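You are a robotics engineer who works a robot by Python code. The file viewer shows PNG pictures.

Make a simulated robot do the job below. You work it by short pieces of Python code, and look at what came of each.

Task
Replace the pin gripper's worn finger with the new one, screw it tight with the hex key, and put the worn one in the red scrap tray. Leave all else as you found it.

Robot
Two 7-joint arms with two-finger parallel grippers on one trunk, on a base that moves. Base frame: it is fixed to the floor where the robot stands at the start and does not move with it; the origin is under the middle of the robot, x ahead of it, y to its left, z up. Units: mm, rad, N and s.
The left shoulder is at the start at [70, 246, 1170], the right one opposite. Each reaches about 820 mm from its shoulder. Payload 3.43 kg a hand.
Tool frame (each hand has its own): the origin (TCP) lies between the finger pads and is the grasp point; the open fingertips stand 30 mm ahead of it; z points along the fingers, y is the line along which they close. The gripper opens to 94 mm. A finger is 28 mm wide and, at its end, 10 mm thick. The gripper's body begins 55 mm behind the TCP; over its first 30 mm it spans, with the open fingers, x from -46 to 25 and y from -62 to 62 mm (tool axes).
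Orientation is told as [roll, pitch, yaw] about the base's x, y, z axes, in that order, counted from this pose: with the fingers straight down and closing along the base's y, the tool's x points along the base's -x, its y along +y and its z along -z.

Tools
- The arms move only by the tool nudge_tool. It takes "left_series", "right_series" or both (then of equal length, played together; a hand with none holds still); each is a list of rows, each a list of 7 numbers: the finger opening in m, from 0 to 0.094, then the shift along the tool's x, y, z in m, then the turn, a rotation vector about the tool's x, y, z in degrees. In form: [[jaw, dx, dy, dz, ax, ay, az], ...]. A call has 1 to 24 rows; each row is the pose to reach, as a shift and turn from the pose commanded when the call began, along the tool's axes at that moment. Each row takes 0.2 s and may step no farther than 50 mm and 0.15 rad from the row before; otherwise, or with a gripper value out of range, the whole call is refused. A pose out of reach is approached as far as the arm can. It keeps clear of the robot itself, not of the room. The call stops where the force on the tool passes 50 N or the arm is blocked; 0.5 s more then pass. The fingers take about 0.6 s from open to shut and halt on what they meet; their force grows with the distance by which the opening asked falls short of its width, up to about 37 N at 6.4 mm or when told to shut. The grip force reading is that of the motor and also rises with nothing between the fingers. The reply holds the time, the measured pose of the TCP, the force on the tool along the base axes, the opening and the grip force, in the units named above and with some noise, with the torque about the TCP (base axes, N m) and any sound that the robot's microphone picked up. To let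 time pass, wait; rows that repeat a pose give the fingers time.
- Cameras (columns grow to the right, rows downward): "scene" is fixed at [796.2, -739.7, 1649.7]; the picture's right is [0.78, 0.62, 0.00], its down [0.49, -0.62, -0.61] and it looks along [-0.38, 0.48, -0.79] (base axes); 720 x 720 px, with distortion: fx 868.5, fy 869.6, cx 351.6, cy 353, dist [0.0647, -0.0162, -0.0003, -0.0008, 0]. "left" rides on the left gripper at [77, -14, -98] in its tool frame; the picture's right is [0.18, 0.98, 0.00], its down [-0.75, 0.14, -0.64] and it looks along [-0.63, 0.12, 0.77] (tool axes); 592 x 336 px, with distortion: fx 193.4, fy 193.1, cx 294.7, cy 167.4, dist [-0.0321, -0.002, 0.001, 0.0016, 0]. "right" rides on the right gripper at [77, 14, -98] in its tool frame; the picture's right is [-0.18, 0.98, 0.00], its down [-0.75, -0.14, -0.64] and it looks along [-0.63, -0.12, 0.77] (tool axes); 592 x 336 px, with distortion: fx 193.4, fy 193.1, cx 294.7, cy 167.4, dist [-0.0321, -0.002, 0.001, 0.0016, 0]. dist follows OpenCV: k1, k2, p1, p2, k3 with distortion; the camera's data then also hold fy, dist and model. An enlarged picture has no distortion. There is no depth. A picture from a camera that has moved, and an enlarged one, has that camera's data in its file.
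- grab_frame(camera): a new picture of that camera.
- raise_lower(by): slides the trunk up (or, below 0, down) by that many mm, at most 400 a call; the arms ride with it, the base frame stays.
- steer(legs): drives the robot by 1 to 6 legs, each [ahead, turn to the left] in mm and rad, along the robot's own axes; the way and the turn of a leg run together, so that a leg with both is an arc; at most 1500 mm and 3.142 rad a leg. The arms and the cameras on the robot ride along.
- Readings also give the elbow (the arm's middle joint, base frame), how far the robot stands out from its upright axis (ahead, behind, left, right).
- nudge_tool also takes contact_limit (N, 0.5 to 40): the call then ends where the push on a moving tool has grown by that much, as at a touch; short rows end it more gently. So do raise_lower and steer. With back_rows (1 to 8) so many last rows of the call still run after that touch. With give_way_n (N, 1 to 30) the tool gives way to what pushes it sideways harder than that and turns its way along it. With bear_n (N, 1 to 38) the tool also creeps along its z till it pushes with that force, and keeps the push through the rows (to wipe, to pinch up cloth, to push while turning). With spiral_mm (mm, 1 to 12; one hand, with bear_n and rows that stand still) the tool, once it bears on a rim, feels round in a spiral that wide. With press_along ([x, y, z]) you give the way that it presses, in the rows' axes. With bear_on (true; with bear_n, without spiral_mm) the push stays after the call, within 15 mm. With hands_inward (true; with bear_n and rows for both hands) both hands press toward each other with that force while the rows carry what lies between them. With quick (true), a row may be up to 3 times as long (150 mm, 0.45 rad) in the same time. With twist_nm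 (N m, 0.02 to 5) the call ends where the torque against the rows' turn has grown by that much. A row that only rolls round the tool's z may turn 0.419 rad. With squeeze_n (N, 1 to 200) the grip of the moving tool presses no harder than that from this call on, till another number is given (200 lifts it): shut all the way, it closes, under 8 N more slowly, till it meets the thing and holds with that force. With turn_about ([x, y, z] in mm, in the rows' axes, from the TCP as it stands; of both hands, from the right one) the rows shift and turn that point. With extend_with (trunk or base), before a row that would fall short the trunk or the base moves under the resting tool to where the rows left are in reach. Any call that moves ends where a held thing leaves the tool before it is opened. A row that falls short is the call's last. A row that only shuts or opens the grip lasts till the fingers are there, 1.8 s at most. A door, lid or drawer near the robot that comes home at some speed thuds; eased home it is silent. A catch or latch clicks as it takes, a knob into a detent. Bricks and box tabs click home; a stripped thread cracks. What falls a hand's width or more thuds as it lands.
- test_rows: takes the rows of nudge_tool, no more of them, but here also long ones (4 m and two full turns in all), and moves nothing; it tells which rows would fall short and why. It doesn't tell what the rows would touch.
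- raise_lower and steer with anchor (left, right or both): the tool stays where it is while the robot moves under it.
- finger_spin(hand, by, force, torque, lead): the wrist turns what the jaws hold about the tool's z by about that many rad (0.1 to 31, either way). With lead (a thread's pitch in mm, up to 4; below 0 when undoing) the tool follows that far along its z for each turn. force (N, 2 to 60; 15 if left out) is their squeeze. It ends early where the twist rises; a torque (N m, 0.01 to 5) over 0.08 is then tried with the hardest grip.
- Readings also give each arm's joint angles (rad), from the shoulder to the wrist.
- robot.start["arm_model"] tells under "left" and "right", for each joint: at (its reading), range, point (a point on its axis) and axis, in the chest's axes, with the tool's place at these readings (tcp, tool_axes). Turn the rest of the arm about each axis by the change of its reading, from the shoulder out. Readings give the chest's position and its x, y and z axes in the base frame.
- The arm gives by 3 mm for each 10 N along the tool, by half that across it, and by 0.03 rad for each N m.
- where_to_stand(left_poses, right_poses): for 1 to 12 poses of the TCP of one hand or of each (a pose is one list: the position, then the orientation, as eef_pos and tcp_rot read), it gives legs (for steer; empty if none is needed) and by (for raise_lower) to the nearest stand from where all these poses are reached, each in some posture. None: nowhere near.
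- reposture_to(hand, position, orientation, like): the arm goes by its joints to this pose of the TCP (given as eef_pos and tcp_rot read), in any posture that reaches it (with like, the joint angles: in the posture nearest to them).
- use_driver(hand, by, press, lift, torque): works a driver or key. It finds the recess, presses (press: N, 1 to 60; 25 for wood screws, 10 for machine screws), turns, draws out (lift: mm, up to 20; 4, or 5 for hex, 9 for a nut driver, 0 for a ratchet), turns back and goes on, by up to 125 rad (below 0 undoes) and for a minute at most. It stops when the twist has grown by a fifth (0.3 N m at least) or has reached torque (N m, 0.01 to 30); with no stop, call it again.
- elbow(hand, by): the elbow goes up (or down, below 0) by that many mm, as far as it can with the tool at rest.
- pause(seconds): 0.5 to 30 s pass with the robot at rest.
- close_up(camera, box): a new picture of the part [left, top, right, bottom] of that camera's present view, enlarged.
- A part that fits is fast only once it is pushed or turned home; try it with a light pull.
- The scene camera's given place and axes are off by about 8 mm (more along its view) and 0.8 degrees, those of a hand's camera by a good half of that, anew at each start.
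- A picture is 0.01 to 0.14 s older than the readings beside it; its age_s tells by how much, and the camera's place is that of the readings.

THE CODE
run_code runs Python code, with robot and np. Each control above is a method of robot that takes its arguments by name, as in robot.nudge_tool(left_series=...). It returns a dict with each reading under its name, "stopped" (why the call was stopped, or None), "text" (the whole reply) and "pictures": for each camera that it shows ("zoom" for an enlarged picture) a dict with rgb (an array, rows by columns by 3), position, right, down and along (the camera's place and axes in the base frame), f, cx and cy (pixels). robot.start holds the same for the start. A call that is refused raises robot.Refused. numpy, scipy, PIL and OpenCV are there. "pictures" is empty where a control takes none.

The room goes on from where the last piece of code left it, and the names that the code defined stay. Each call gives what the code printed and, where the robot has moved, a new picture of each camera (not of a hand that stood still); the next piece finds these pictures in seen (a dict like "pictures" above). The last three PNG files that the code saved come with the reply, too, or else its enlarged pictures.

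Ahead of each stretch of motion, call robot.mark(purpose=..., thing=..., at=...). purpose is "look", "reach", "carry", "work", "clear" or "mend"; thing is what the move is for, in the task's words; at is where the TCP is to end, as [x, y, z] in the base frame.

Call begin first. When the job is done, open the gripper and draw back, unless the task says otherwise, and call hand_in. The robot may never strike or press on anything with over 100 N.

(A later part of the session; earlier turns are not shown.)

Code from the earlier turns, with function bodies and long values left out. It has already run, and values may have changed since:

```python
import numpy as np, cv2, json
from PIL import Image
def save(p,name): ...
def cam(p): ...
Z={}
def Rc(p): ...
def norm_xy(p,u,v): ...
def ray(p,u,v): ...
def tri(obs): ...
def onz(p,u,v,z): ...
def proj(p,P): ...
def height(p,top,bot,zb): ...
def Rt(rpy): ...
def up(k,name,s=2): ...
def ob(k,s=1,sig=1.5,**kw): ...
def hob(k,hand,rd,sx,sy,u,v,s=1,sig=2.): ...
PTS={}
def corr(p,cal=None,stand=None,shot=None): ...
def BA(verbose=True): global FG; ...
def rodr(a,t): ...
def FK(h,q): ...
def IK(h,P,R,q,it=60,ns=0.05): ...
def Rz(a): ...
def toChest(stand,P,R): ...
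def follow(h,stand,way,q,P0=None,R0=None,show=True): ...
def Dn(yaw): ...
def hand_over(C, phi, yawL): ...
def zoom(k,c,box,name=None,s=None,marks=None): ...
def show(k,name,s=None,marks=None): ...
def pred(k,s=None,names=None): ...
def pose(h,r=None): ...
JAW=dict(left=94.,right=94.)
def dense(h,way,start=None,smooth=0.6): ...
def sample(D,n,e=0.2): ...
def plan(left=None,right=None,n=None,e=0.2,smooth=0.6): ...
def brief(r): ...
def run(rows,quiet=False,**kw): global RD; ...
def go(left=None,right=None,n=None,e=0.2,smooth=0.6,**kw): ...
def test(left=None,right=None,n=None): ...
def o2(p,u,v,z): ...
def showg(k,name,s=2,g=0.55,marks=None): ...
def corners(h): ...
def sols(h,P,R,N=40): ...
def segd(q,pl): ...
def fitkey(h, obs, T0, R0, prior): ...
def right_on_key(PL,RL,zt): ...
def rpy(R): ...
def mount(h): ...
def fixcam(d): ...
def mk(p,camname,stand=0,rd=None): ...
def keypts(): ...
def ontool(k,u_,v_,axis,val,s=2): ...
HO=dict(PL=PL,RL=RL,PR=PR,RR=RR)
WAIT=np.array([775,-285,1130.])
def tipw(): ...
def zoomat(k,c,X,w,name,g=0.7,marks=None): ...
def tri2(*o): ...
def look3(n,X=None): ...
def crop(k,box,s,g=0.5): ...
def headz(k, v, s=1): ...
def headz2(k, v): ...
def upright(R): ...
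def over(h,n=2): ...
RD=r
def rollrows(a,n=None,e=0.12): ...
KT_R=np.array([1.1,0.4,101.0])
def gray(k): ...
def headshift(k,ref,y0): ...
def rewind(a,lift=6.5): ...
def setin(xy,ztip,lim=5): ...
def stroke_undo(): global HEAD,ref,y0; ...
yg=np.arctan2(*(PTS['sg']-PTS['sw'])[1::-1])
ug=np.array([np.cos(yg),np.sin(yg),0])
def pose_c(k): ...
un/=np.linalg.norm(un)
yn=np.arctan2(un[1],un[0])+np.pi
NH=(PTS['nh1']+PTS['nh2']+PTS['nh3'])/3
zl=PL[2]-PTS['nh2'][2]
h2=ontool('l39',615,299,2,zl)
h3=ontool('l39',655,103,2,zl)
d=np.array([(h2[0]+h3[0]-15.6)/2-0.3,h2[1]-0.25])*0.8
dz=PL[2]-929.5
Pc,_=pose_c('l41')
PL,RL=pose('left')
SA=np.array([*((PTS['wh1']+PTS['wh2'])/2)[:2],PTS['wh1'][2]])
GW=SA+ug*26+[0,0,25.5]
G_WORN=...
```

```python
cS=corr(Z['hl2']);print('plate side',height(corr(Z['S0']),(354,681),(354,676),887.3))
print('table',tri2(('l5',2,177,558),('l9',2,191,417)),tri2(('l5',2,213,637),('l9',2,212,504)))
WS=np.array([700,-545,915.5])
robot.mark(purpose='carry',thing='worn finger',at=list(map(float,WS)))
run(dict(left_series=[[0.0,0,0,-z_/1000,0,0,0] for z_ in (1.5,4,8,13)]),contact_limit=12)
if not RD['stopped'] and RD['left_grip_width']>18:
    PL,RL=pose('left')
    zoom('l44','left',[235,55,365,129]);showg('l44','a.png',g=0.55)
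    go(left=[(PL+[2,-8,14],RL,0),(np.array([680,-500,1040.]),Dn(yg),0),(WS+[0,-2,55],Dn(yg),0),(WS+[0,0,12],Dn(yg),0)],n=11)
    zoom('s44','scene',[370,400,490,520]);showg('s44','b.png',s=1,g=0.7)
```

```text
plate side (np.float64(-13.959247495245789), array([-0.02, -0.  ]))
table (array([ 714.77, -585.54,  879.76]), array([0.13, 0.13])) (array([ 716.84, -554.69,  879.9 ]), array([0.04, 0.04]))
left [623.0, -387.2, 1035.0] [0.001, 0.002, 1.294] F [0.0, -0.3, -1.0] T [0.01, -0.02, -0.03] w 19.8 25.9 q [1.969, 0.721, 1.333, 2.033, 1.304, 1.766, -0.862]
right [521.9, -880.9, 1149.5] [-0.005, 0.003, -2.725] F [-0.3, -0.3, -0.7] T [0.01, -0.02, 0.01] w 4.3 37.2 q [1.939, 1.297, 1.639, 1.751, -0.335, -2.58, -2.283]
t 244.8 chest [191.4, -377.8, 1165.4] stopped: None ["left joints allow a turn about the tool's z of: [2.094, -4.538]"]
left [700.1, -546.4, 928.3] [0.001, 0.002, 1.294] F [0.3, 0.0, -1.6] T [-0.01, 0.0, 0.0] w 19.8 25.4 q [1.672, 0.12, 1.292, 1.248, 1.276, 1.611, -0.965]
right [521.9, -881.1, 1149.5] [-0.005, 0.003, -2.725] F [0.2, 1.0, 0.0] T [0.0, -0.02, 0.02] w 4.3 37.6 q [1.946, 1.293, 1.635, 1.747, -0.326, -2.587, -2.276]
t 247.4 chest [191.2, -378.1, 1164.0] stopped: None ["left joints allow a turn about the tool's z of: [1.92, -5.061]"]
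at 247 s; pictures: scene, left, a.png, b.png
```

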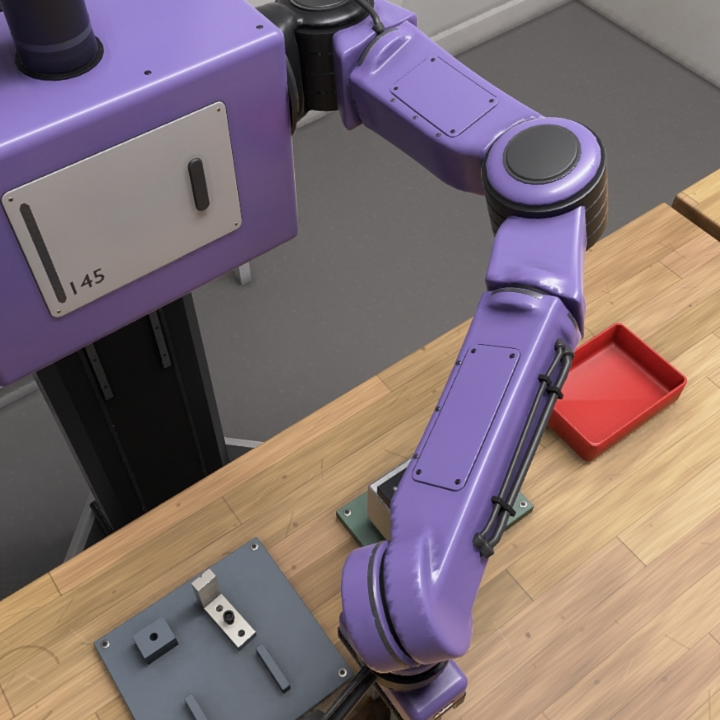

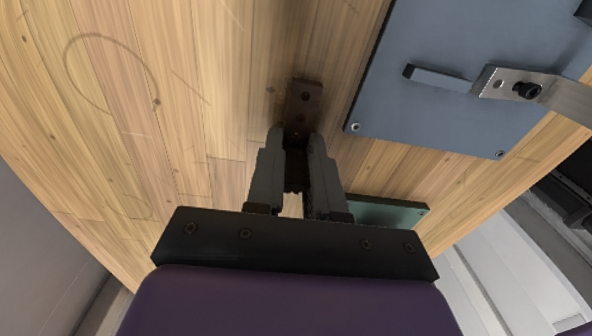

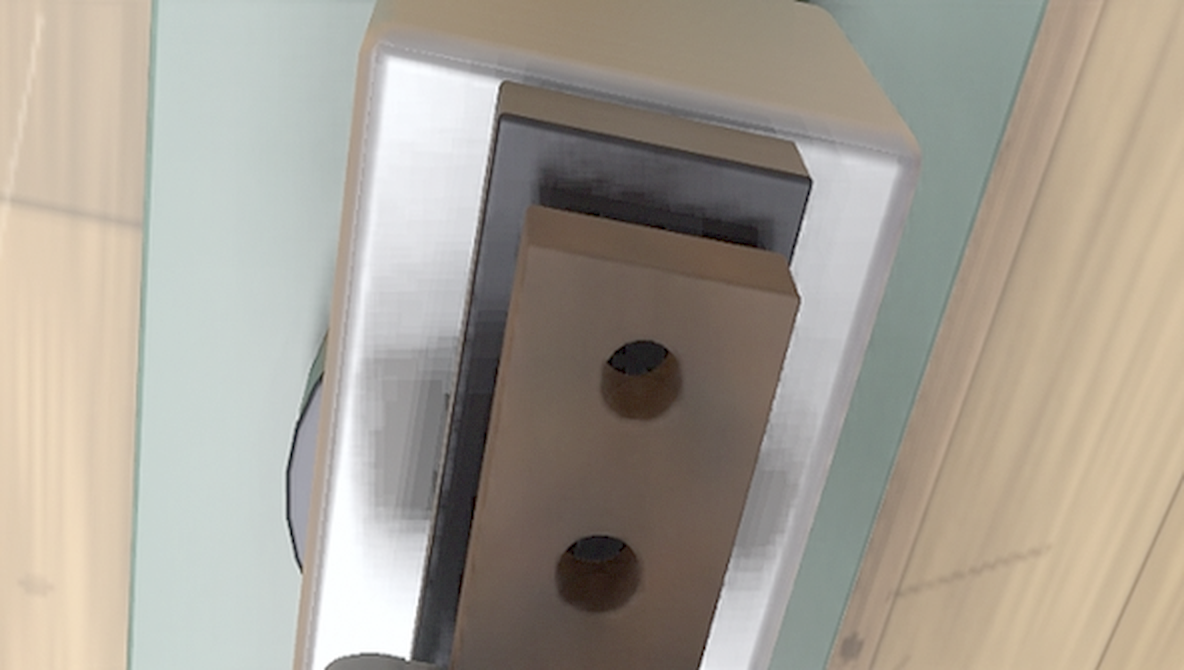

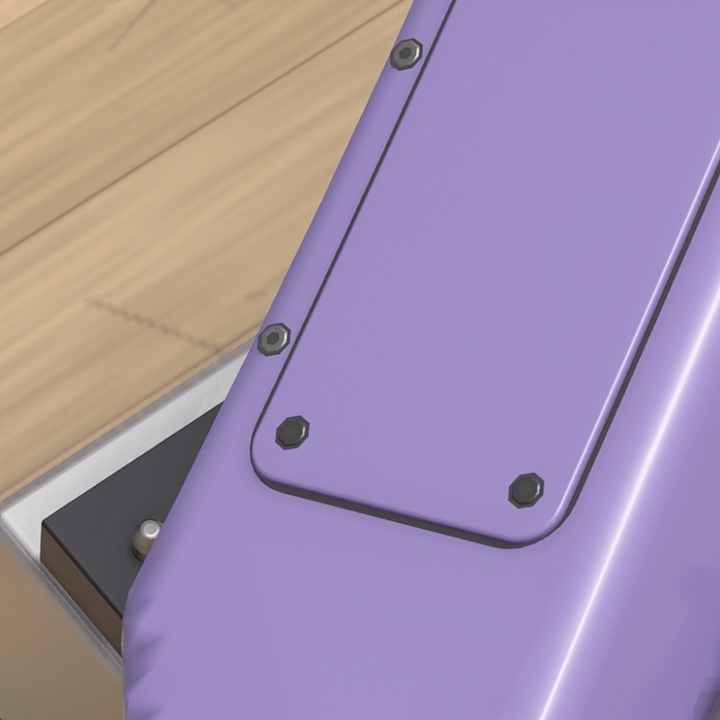

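```python
run(dict(left_series=[[0.0,0,0,z_/1000,0,0,0] for z_ in (5,9.5,12.5,14.5,16)]),contact_limit=3)
W_SET=pose('left')
if RD['stopped'] or RD['left_force'][2]>0.5:
    run(dict(left_series=[[0.026,0,0,0,0,0,0],[0.032,0,0,0,0,0,0],[0.032,0,0,-0.001,0,0,0]]),quiet=True,squeeze_n=200)
    PL,RL=pose('left');GN=NH-un*25.5+[0,0,25.5]
    robot.mark(purpose='reach',thing='new finger',at=list(map(float,GN)))
    go(left=[(PL+[0,0,66],RL,32),(GN+[25,3,68],Dn(yn-0.15),32),(GN+[0,0,53],Dn(yn),32)],n=18)
    zoomat('l45','left',NH-un*8+[0,0,10],150,'a.png',g=0.8,marks=[PTS['nh1'],PTS['nh3'],PTS['nt1'],PTS['nt2']])
    zoom('s45','scene',[370,400,490,520]);showg('s45','b.png',s=1,g=0.6)
```

```text
left [700.5, -545.7, 915.5] [0.001, 0.002, 1.294] F [0.0, 0.9, -1.0] T [0.0, -0.03, 0.02] w 19.8 26.3 q [1.651, 0.115, 1.283, 1.241, 1.269, 1.59, -0.958]
right [521.7, -881.0, 1149.5] [-0.005, 0.003, -2.725] F [0.5, -0.9, 0.2] T [0.0, -0.01, -0.04] w 4.3 37.4 q [1.944, 1.293, 1.635, 1.747, -0.326, -2.587, -2.276]
t 249.0 chest [190.9, -378.0, 1163.9] stopped: stopped in row 5 (left hand): the force on the tool changed by as much as was asked; the commanded pose now lies on the row's line, as far along as the tool got ["left joints allow a turn about the tool's z of: [1.92, -4.887]", "stopped in row 5 (left hand): the force on the tool changed by as much as was asked; the commanded pose now lies on the row's line, as far along as the tool got"]
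left [521.6, -576.3, 976.5] [-0.001, 0.01, 3.0] F [0.1, -0.1, 0.4] T [0.0, -0.01, 0.02] w 32.0 0.2 q [1.676, 0.049, 1.491, 1.686, 1.094, 1.796, 1.197]
right [521.8, -881.0, 1149.5] [-0.005, 0.003, -2.725] F [-1.2, -0.4, -0.6] T [0.04, -0.01, 0.01] w 4.3 37.3 q [1.946, 1.293, 1.635, 1.747, -0.326, -2.587, -2.276]
t 254.2 chest [191.0, -378.1, 1164.0] stopped: None ["left joints allow a turn about the tool's z of: [4.189, -2.618]"]
at 254 s; pictures: scene, left, a.png, b.png
```

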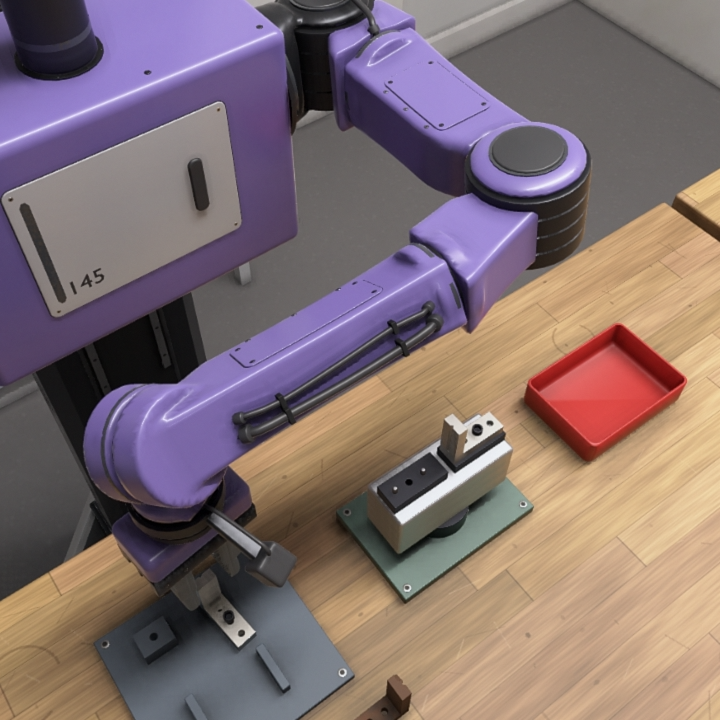

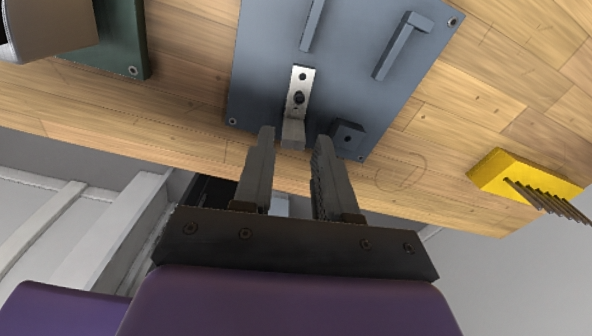

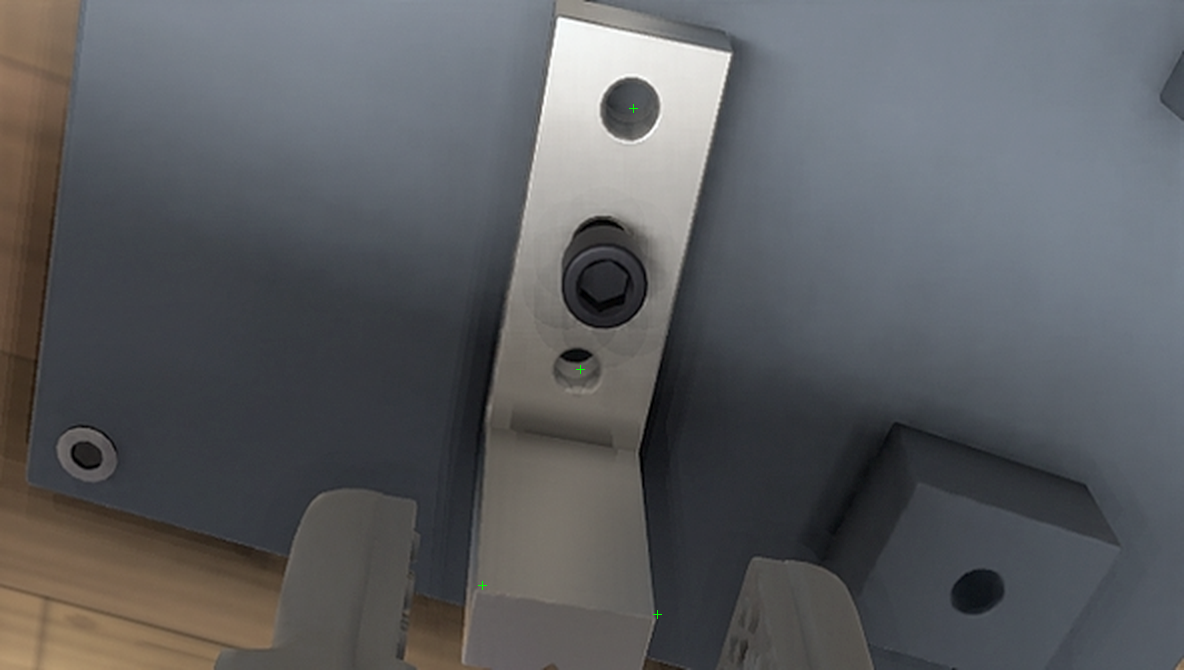

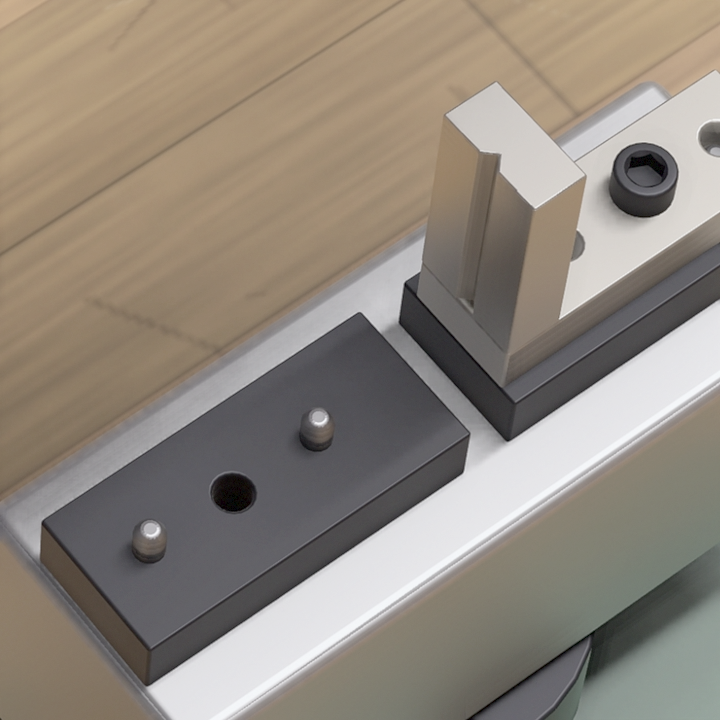

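```python
ob('l45',2,nh3=(630,109),nh1=(577,371),nc2=(557,16),nc1=(731,53),nt2=(477,591),nt1=(654,618),pb_nl=(87,454),bh=(977,591))
ob('s41',sig=2,nh3=(439,474),nh1=(308,326))
BA(False);Pc,_=pose_c('l45');PL,RL=pose('left');print(Pc-PL)
NH=(PTS['nh1']+PTS['nh3'])/2;un=PTS['nh3']-PTS['nh1'];un/=np.linalg.norm(un);yn=np.arctan2(un[1],un[0])+np.pi;GN=NH-un*25.4+[0,0,25.6];print(NH,yn,GN)
go(left=[(GN+PL-Pc,Dn(yn),28)],n=5,contact_limit=6)
if not RD['stopped']:
    run(dict(left_series=[[0.0,0,0,0,0,0,0],[0.0,0,0,0,0,0,0]]),squeeze_n=33)
    G_NEW=pose('left')
    zoom('l46','left',[235,70,365,144]);showg('l46','b.png',g=0.8)
```

```text
[ 0.13 -0.29 -0.4 ]
[ 546.03 -580.7   897.49] 2.9972366582892116 [ 520.89 -577.04  923.09]
left [519.5, -577.3, 922.1] [-0.003, -0.012, 2.999] F [0.5, -0.4, -0.6] T [0.0, 0.02, 0.0] w 28.3 0.1 q [1.576, 0.037, 1.426, 1.662, 1.049, 1.712, 1.225]
right [521.9, -881.1, 1149.4] [-0.005, 0.003, -2.725] F [-0.1, 0.2, -0.7] T [-0.01, 0.01, -0.02] w 4.3 36.8 q [1.946, 1.293, 1.635, 1.747, -0.326, -2.587, -2.276]
t 256.7 chest [191.1, -378.2, 1164.0] stopped: None ["left joints allow a turn about the tool's z of: [4.189, -2.793]"]
left [519.6, -577.3, 922.2] [0.0, -0.008, 2.999] F [0.1, -0.1, 0.1] T [0.04, -0.05, 0.01] w 19.8 31.0 q [1.576, 0.038, 1.426, 1.663, 1.047, 1.71, 1.227]
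right [521.8, -881.0, 1149.5] [-0.005, 0.003, -2.725] F [-0.3, -0.3, -0.5] T [0.01, -0.04, 0.0] w 4.3 37.2 q [1.946, 1.293, 1.635, 1.747, -0.326, -2.587, -2.276]
t 257.5 chest [191.0, -378.1, 1164.0] stopped: None ["left joints allow a turn about the tool's z of: [4.189, -2.793]"]
at 258 s; pictures: scene, left, b.png
```

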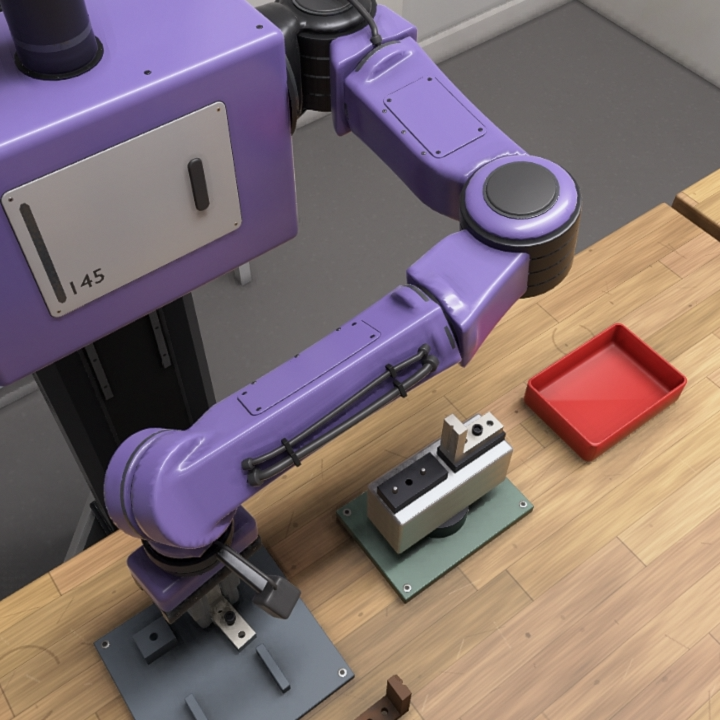

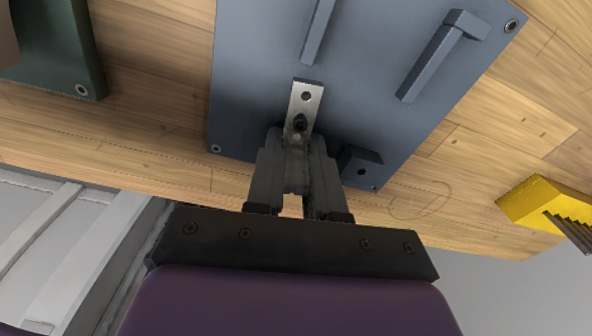

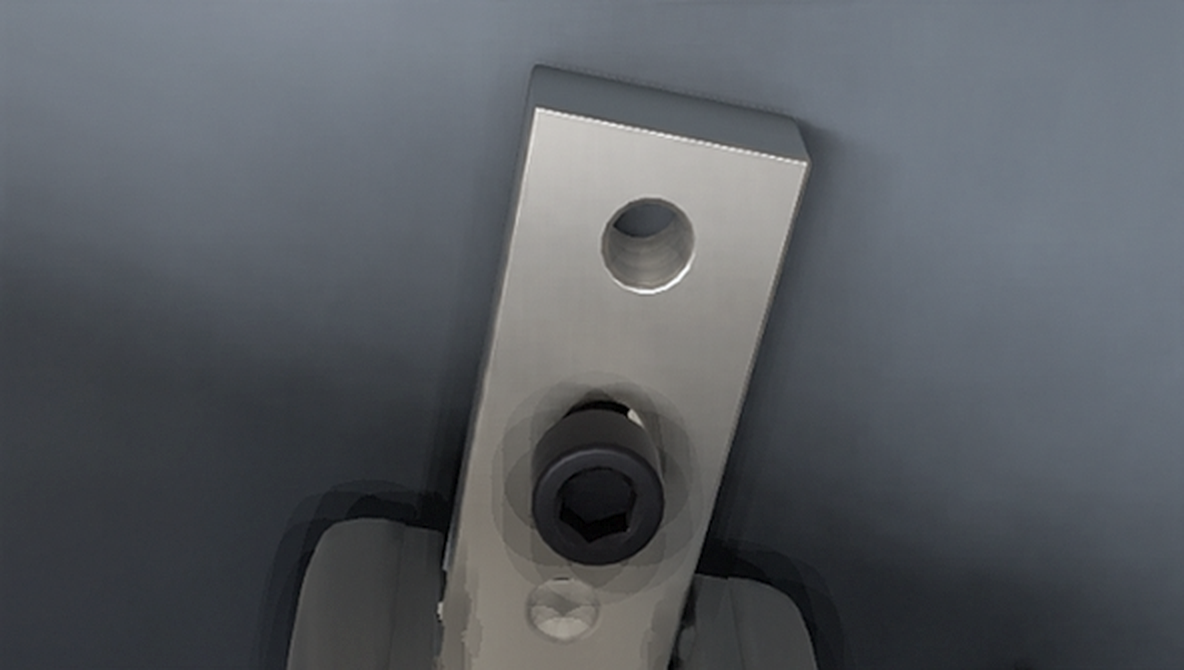

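```python
PN,RN=G_NEW;PW,RW=G_WORN
def onworld(k,u_,v_,z):
    p=Z[k];X=o2(corr(p,shot={}),u_,v_,z);return p['R'].T@(X-p['P'])
n3=onworld('l46',648,245,NH[2]);n1=onworld('l46',563,609,NH[2]);w3=onworld('l43',640,243,SA[2]);w1=onworld('l43',561,602,SA[2])
print(n3,n1,w3,w1)
def frame(a,b,zdir):
    x=(a-b)/np.linalg.norm(a-b);z=zdir-x*(x@zdir);z/=np.linalg.norm(z);return (a+b)/2,np.c_[x,np.cross(z,x),z]
cn,Fn=frame(n3,n1,RN.T@[0,0,-1]);cw,Fw=frame(w3,w1,RW.T@[0,0,-1])
RP=RW@Fw@Fn.T;PP=PW+RW@cw-RP@cn;print(PP,rpy(RP),PW)
robot.mark(purpose='carry',thing='new finger',at=list(map(float,PP)))
PL,RL=pose('left')
go(left=[(PL+[0,0,45],RL,0),(np.array([560,-520,1060.]),Dn(2.2),0),(PP-ug*16+[0,0,42],RP,0),(PP+[0,0,15],RP,0)],n=22)
zoom('l47','left',[235,55,365,129]);showg('l47','a.png',g=0.7)
zoom('s47','scene',[370,400,490,520]);showg('s47','b.png',s=1,g=0.7)
```

```text
[42.42  0.11 24.37] [11.31 -0.03 24.62] [42.01 -0.32 25.65] [11.38 -0.2  25.59]
[ 622.52 -389.09 1020.25] [0.0, -0.008000000000000007, 1.3005781957244487] [ 622.5 -389.  1021.1]
left [623.6, -390.7, 1033.6] [0.0, -0.01, 1.298] F [-0.1, -0.6, -0.5] T [0.01, -0.01, 0.01] w 19.8 31.4 q [1.955, 0.71, 1.356, 2.025, 1.283, 1.799, -0.867]
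right [521.9, -881.1, 1149.5] [-0.005, 0.003, -2.725] F [0.8, 0.5, -1.0] T [-0.03, 0.02, 0.01] w 4.3 37.1 q [1.946, 1.293, 1.635, 1.747, -0.326, -2.588, -2.276]
t 262.5 chest [191.1, -378.1, 1163.9] stopped: None ["left joints allow a turn about the tool's z of: [2.094, -4.538]"]
at 262 s; pictures: scene, left, a.png, b.png
```

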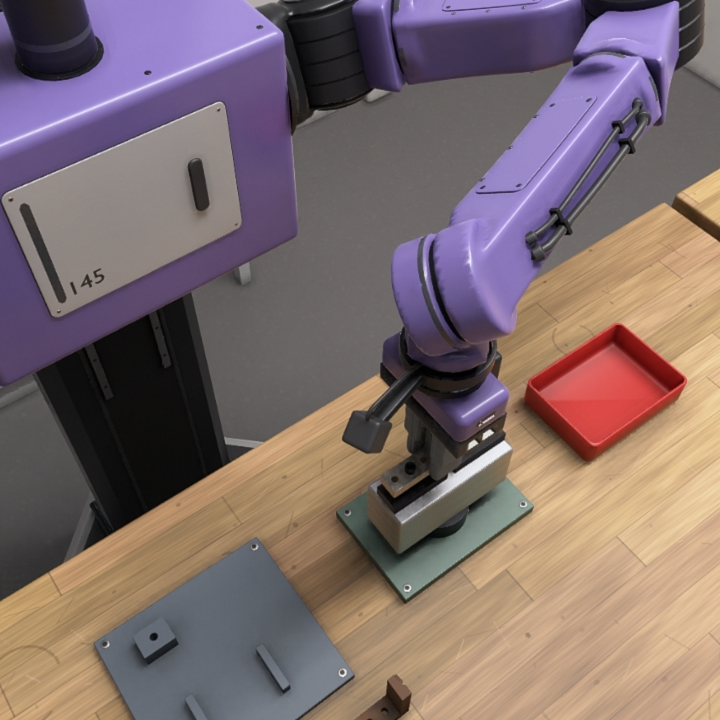

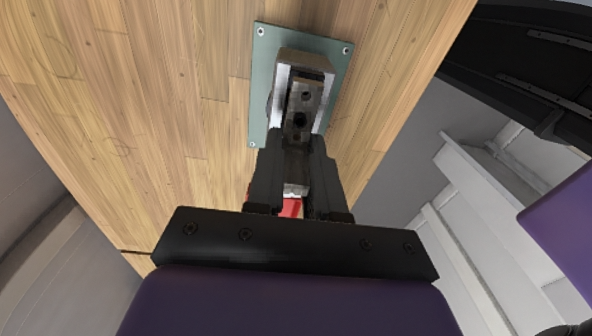

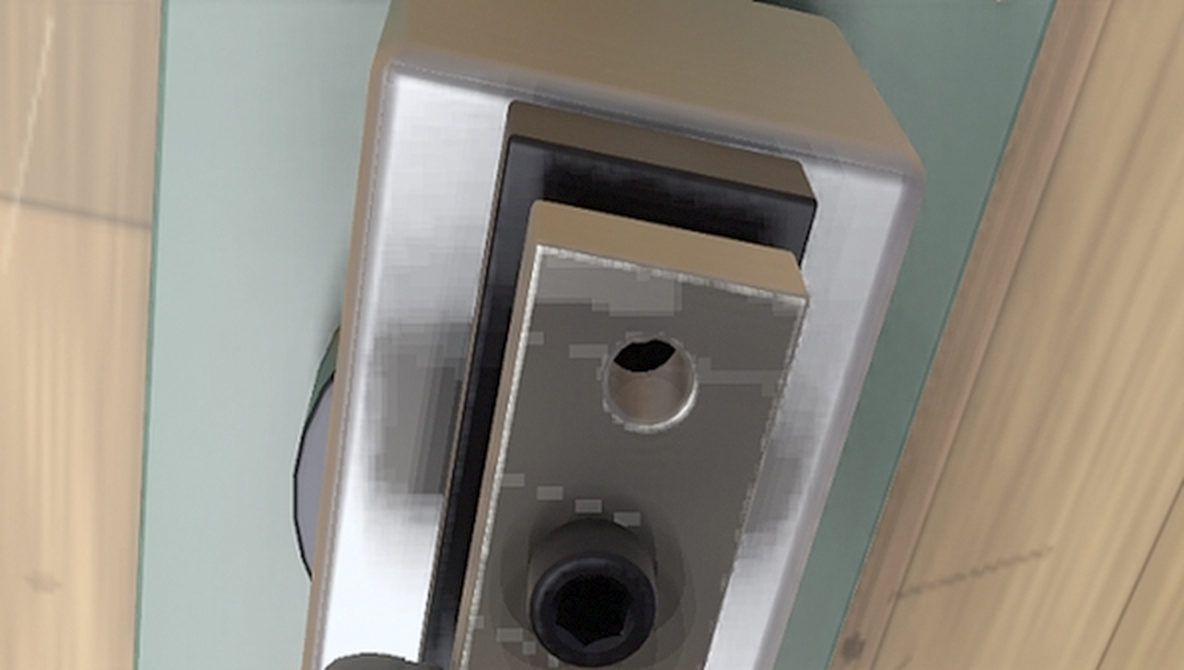

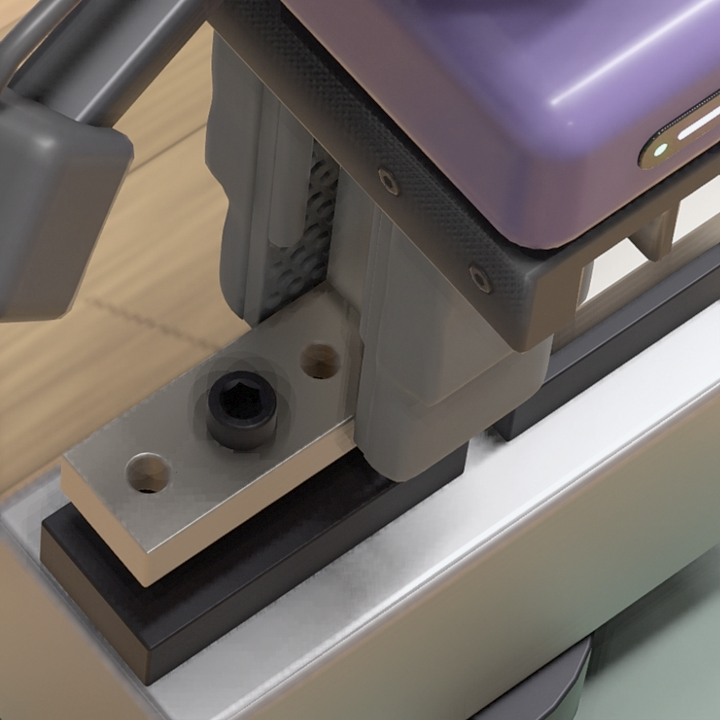

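```python
PL,RL=pose('left');h=PL[2]-PP[2];cs=corr(Z['s47']);c3=corr(Z['s3'])
a=np.array([onz(cs,149,473,SA[2]+h),onz(cs,320,360,SA[2]+h)]);b=np.array([onz(c3,152,516,SA[2]),onz(c3,320,404,SA[2])])
print('scene: to go (tool)',(b-a)@RL)
JZ=SA[2]-9.3
j47=np.array([onworld('l47',511,135,JZ),onworld('l47',817,201,JZ)]);j43=np.array([onworld('l43',498,32,JZ),onworld('l43',835,98,JZ)])
Jw=j43@RW.T+PW;print('jaw corners now (tool)',j47,'as predicted',(Jw-PL)@RL)
print('readings: to go',RL.T@(PP-PL),'camera: to go',RL.T@(PP-PL)+(j47-(Jw-PL)@RL).mean(0))
```

```text
scene: to go (tool) [[-0.88 -0.24 13.36]
 [-0.82 -0.19 13.36]]
jaw corners now (tool) [[ 51.36 -11.67  46.85]
 [ 51.11  13.31  46.85]] as predicted [[ 51.06 -10.72  46.86]
 [ 51.03  14.63  46.86]]
readings: to go [-1.13  1.47 13.36] camera: to go [-0.94  0.34 13.36]
at 262 s; pictures: none, as the robot has not moved
```

```python
d=np.array([-0.9,0.05,0])/1000;dn=RL.T@np.array([0,0,-1.])/1000
run(dict(left_series=[[0,*(d+dn*z_),0,0,0] for z_ in (2,5.5,8.5,11,13,14.5,15.5)]),contact_limit=7)
PL,RL=pose('left');print('left to seat',RL.T@(PP-PL))
zoom('l48','left',[235,70,365,144]);showg('l48','a.png',g=0.7)
zoom('s48','scene',[370,400,490,520]);showg('s48','b.png',s=1,g=0.7)
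```

```text
left [622.6, -388.4, 1020.8] [0.0, -0.009, 1.297] F [-2.1, 1.6, -0.2] T [0.04, 0.04, -0.08] w 19.8 31.3 q [1.929, 0.712, 1.339, 2.033, 1.265, 1.768, -0.85]
right [521.4, -880.4, 1149.9] [-0.005, 0.003, -2.725] F [-0.1, -0.6, -1.1] T [-0.02, 0.02, 0.06] w 4.3 36.7 q [1.946, 1.293, 1.635, 1.747, -0.326, -2.588, -2.276]
t 264.2 chest [190.5, -377.9, 1163.5] stopped: None ["left joints allow a turn about the tool's z of: [2.094, -4.538]"]
left to seat [ 0.69 -0.11  0.54]
at 264 s; pictures: scene, left, a.png, b.png
```

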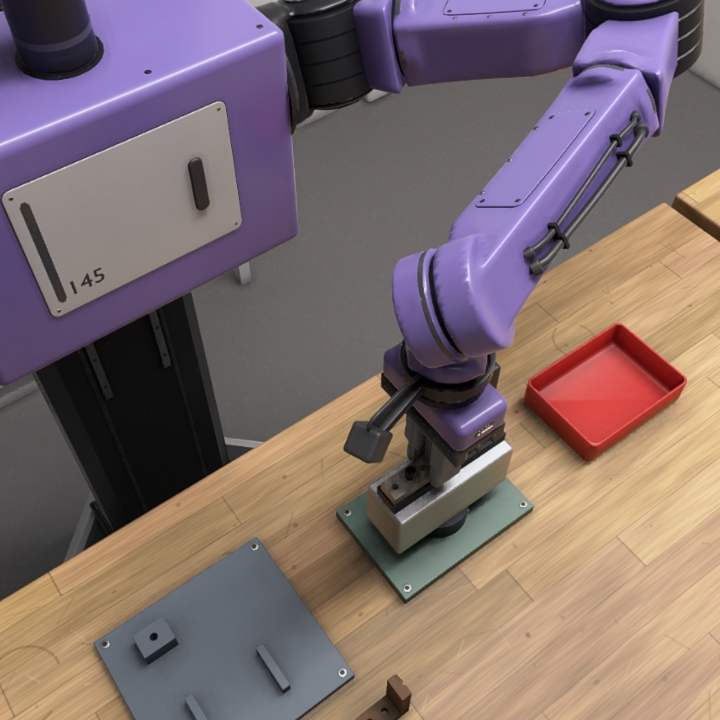

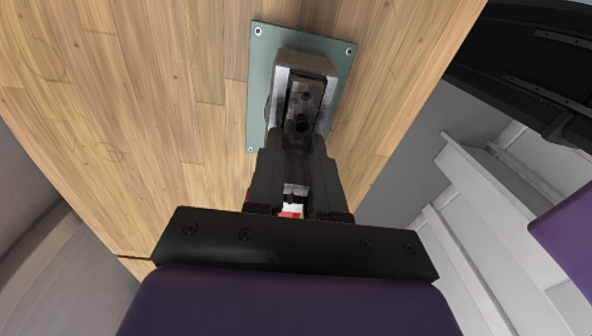

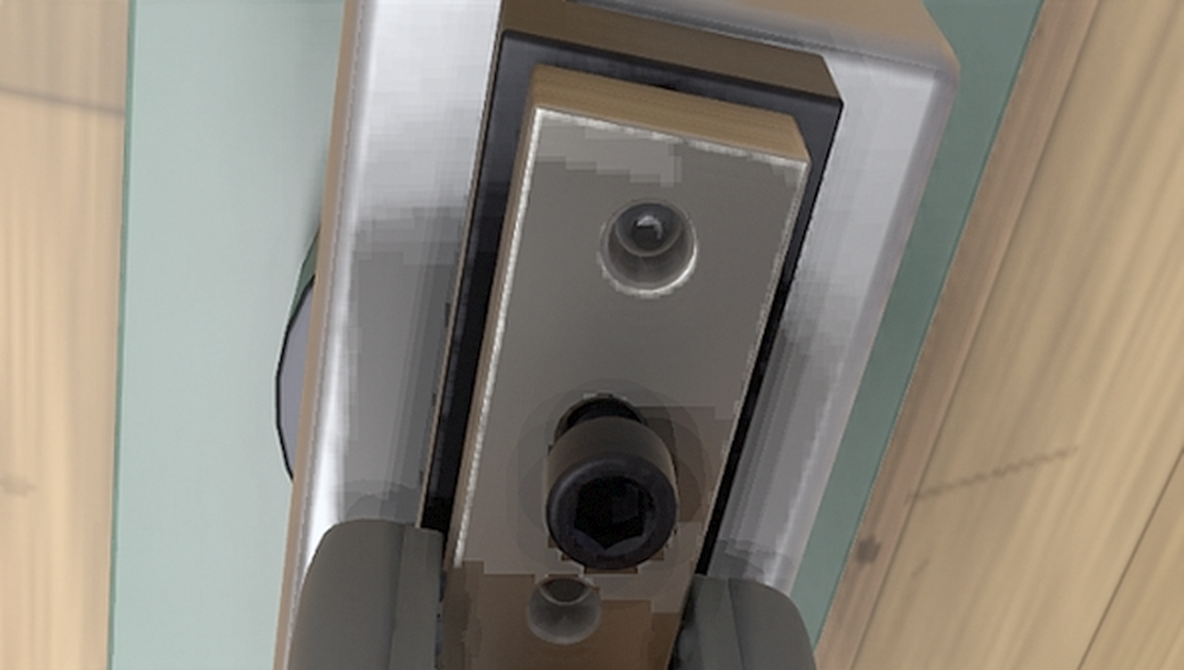

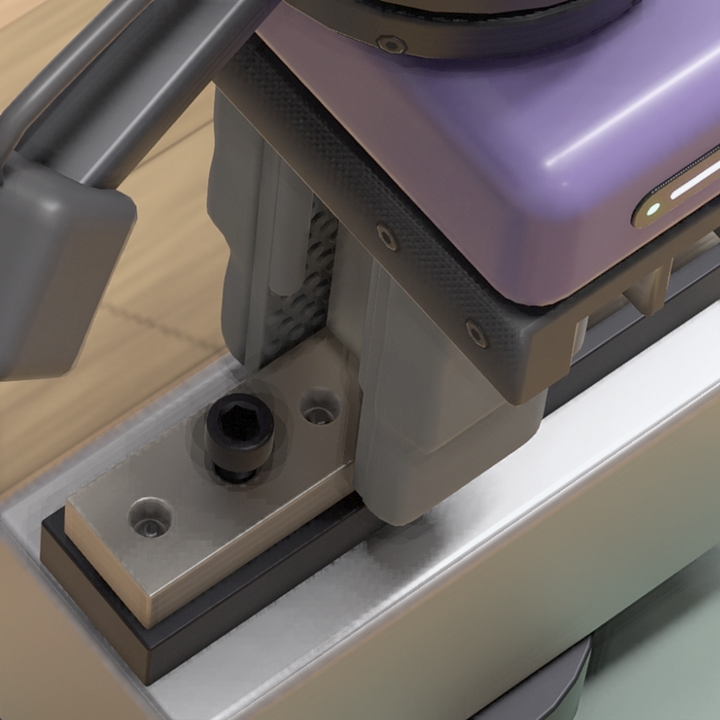

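```python
Image.fromarray(np.hstack([crop('s48',(190,375,290,475),6,0.35),crop('l48',(256,205,356,305),6,0.35)])).save('a.png')
# draw the hex that the key would have at yaw -1.85 for comparison
def hexpts(C,yaw,r=2.95):
    return np.array([C+r*np.array([np.cos(yaw+i*np.pi/3),np.sin(yaw+i*np.pi/3),0]) for i in range(6)])
Hd=tri2(('s48',1,240,421),('l48',2,612,511));print(Hd)
```

```text
(array([ 614.97, -412.44, 1004.65]), array([0.16, 0.16]))
at 264 s; pictures: a.png
```

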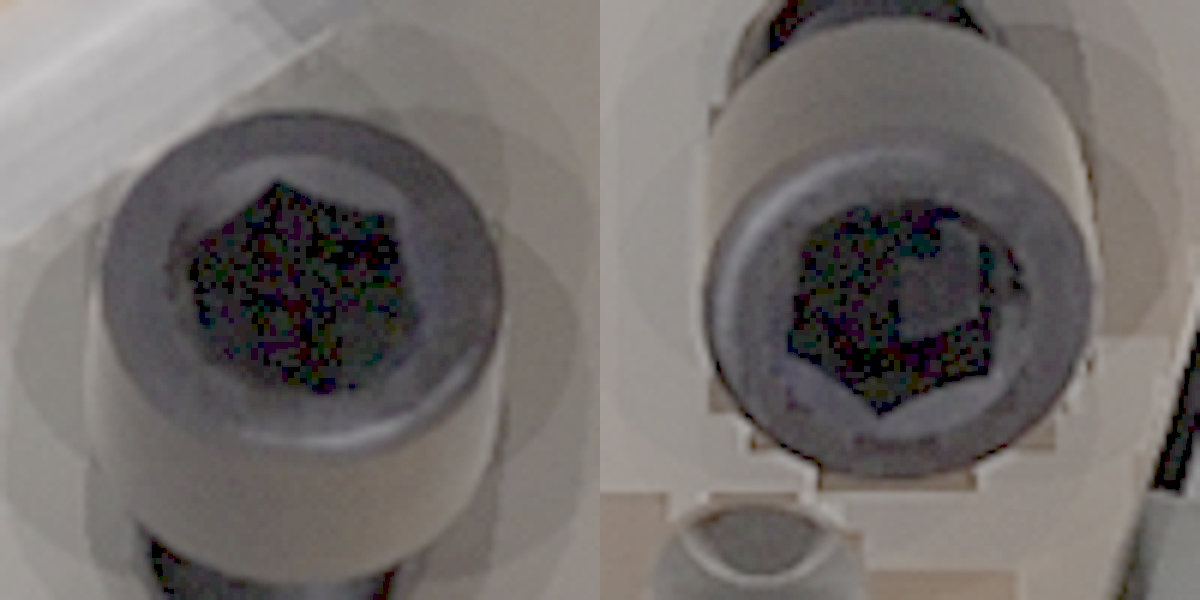

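```python
cs=corr(Z['s48']);cl=corr(Z['l48'])
V=[onz(cs,190+(a+.5)/6-.5,375+(b+.5)/6-.5,1005.5) for a,b in [(185,262),(279,183),(395,217)]]
W=[onz(cl,256+(a-600+.5)/6-.5,205+(b+.5)/6-.5,1005.5) for a,b in [(790,348),(881,415),(990,373)]]
az=[np.degrees(np.arctan2(*(X[2]-X[0])[1::-1]))+30 for X in (V,W)];print(np.mod(az,60))
al=np.radians(np.mean(np.mod(az,60)));yT=al+np.pi/3*np.floor((4.55-al)/(np.pi/3));print(yT)
HEADC=np.array([615.4,-413.2,1006.3])
robot.mark(purpose='clear',thing='new finger',at=list(map(float,WAIT)))
PL,RL=pose('left');PR,RR=pose('right')
tgt=HEADC+[0,0,9]-Dn(yT)@KT_R
Lw=[[0.026,0,0,0,0,0,0],[0.031,0,0,0,0,0,0],[0.031,0,0,-0.001,0,0,0]];JAW['left']=31
Dl=dense('left',[(PL+[0,0,68],RL,31),(WAIT,HO['RL'],28)]);Dr=dense('right',[(tgt+[-5,-30,30],Dn(yT-0.05),0),(tgt,Dn(yT),0)])
Lw+=sample(Dl,14,0.25);Rw=[[0.0,0,0,0,0,0,0]]*6+sample(Dr,18,0.25);Lw+=Lw[-1:]*7
rows=dict(left_series=Lw,right_series=Rw);print(len(Lw),len(Rw),robot.test_rows(**rows)['text'])
```

```text
[21.5  16.83]
4.523253343545318
24 24 every row is in reach
at 264 s; pictures: scene
```

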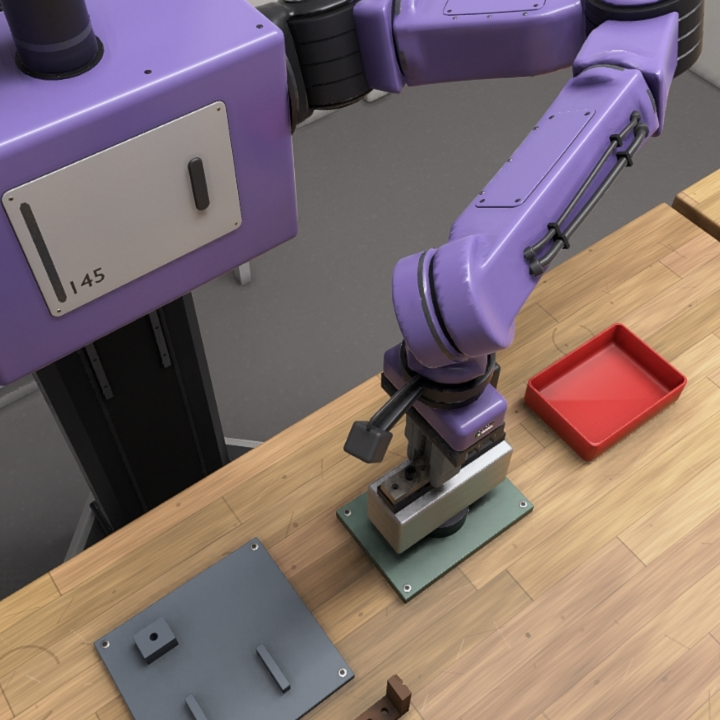

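```python
Lw=[[0.026,0,0,0,0,0,0],[0.032,0,0,0,0,0,0],[0.033,0,0,-0.001,0,0,0]];JAW['left']=33
Dl=dense('left',[(PL+[0,0,76],RL,33),(WAIT,HO['RL'],28)],smooth=0.35)
Lw+=sample(Dl,14,0.25);Lw+=Lw[-1:]*7
robot.mark(purpose='carry',thing='hex key',at=list(map(float,tgt)))
run(dict(left_series=Lw,right_series=Rw),squeeze_n=200)
print('tip-head',tipw()-HEADC)
zoom('s50','scene',[370,400,490,520]);showg('s50','b.png',s=1,g=0.6);zoomat('r50','right',HEADC,98,'a.png',g=0.6,marks=[tipw(),HEADC]);zoomat('l50','left',HEADC+[0,0,10],98,'c.png',marks=[tipw(),HEADC])
```

```text
left [775.0, -284.5, 1129.6] [-0.007, 0.845, 1.267] F [0.9, 0.2, -0.2] T [-0.01, 0.0, 0.01] w 28.8 0.0 q [1.768, 1.087, 1.562, 1.48, 1.916, 1.696, -1.712]
right [615.1, -414.9, 1114.3] [-0.001, -0.002, -1.761] F [-0.2, 0.1, -0.3] T [0.0, -0.01, 0.04] w 4.3 37.2 q [1.754, 0.084, 1.778, 1.504, -0.578, -2.269, -2.51]
t 269.8 chest [191.0, -378.0, 1164.0] stopped: None ["left joints allow a turn about the tool's z of: [1.222, -4.712]", "right joints allow a turn about the tool's z of: [5.061, -0.873]"]
tip-head [ 0.16 -0.87  7.  ]
at 270 s; pictures: scene, right, left, b.png, a.png, c.png
```

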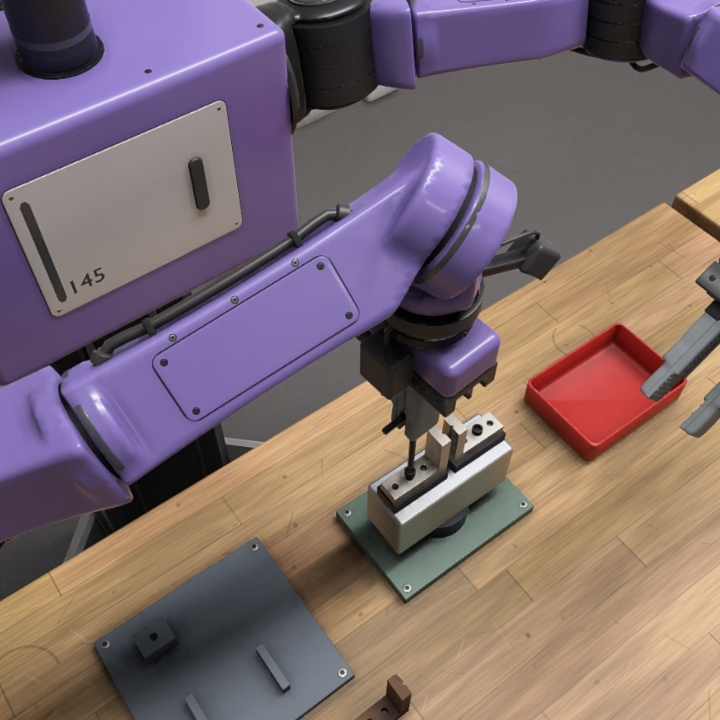

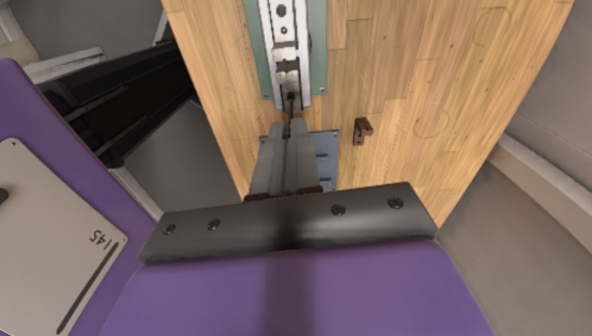

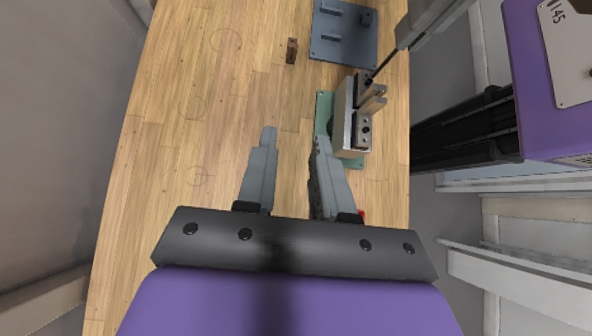

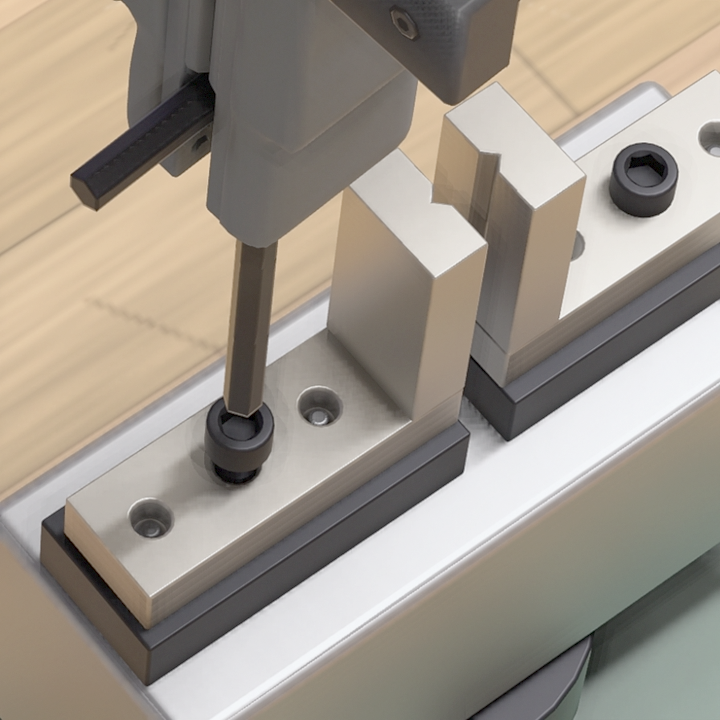

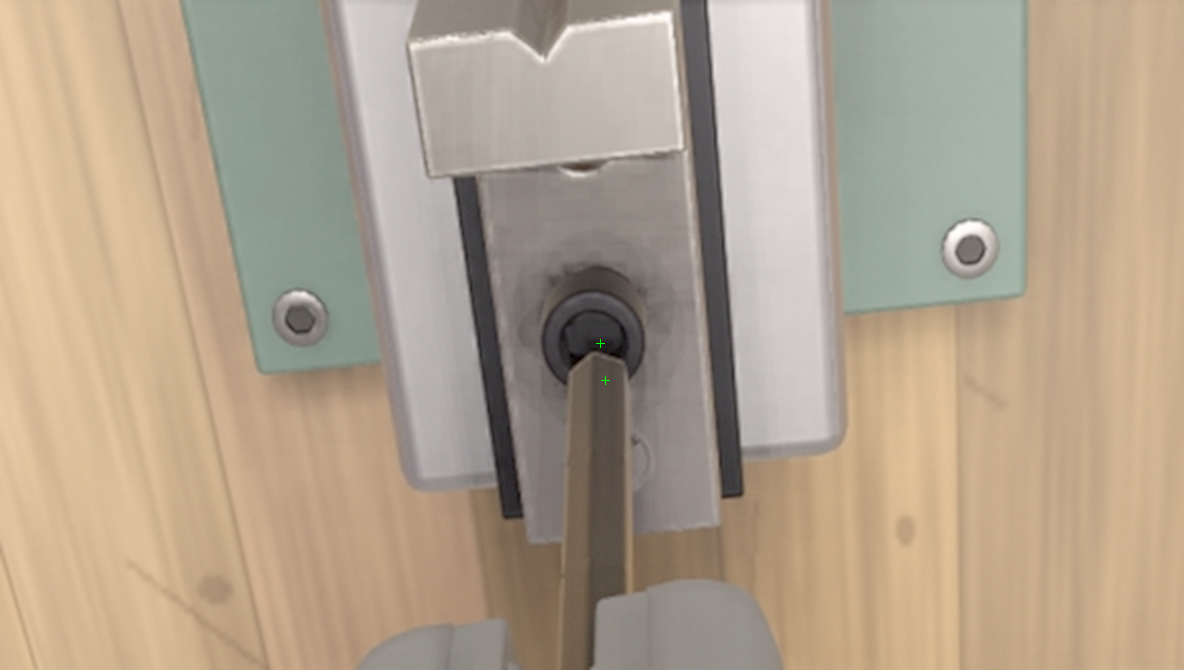

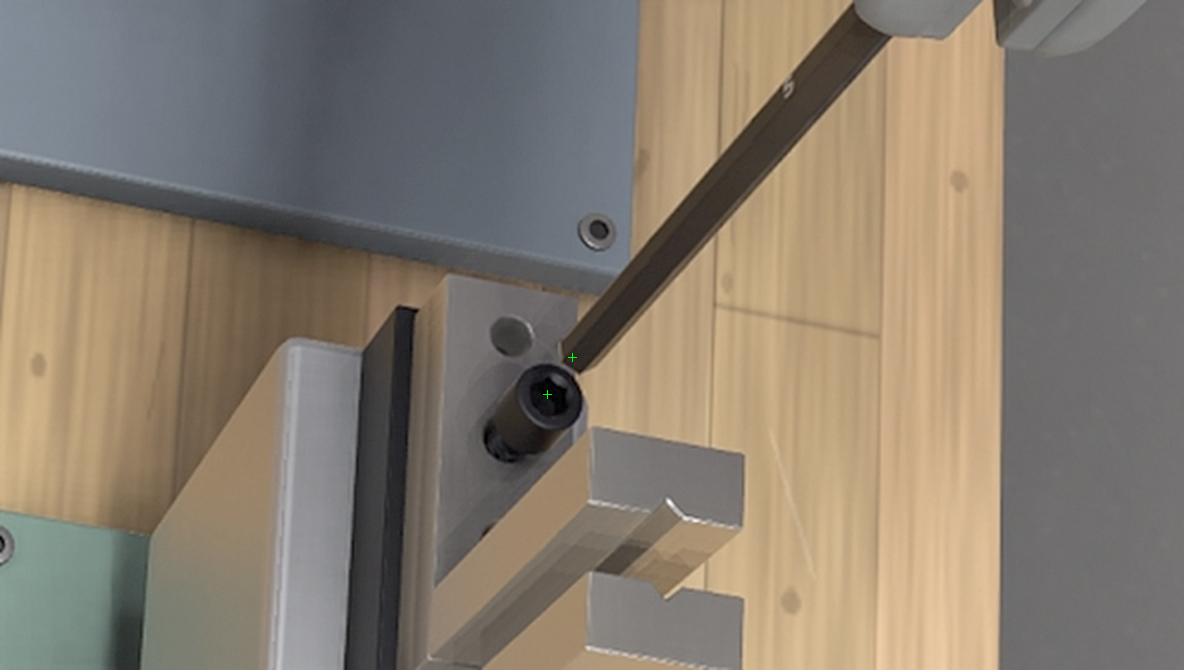

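```python
Hd=tri2(('r50',2,593,340),('s50',1,240,421),('l50',2,550,395));Tp=tri2(('r50',2,598,379),('s50',1,244,404),('l50',2,574,360))
print(Hd,Tp,Tp[0]-Hd[0]);PR,RR=pose('right');print('tip in tool',RR.T@(Tp[0]-PR))
robot.mark(purpose='work',thing='screw of the new finger',at=list(map(float,PTS['sw']+[0,0,98])))
off=Hd[0]-Tp[0];d=RR.T@np.array([off[0],off[1],0])/1000;dn=(-off[2]+3.0)/1000
run(dict(right_series=[[0,d[0],d[1],dn*f,0,0,0] for f in (0.15,0.45,0.7,0.9,1)]),contact_limit=4)
print('tip-head',tipw()-HEADC)
zoom('s51','scene',[370,400,490,520]);zoomat('l51','left',HEADC+[0,0,10],98,'c.png')
Image.fromarray(np.hstack([crop('s50',(180,360,300,500),5),crop('s51',(180,360,300,500),5)])).save('b.png')
```

```text
(array([ 615.06, -412.91, 1006.15]), array([0.22, 0.29, 0.18])) (array([ 615.5 , -413.76, 1013.08]), array([0.5 , 0.67, 0.19])) [ 0.44 -0.85  6.93]
tip in tool [  1.4    0.28 101.22]
left [775.0, -284.6, 1129.7] [-0.007, 0.847, 1.269] F [-0.2, 0.7, 0.7] T [0.01, 0.01, 0.01] w 28.8 0.0 q [1.773, 1.084, 1.562, 1.478, 1.915, 1.703, -1.712]
right [615.2, -414.1, 1104.7] [-0.001, -0.002, -1.761] F [0.5, 0.5, -0.7] T [-0.01, 0.0, 0.02] w 4.3 36.9 q [1.728, 0.082, 1.787, 1.513, -0.599, -2.274, -2.499]
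t 271.3 chest [190.6, -377.6, 1160.9] stopped: None ["right joints allow a turn about the tool's z of: [5.236, -0.873]"]
tip-head [ 0.26 -0.07 -2.6 ]
at 271 s; pictures: scene, right, c.png, b.png
```

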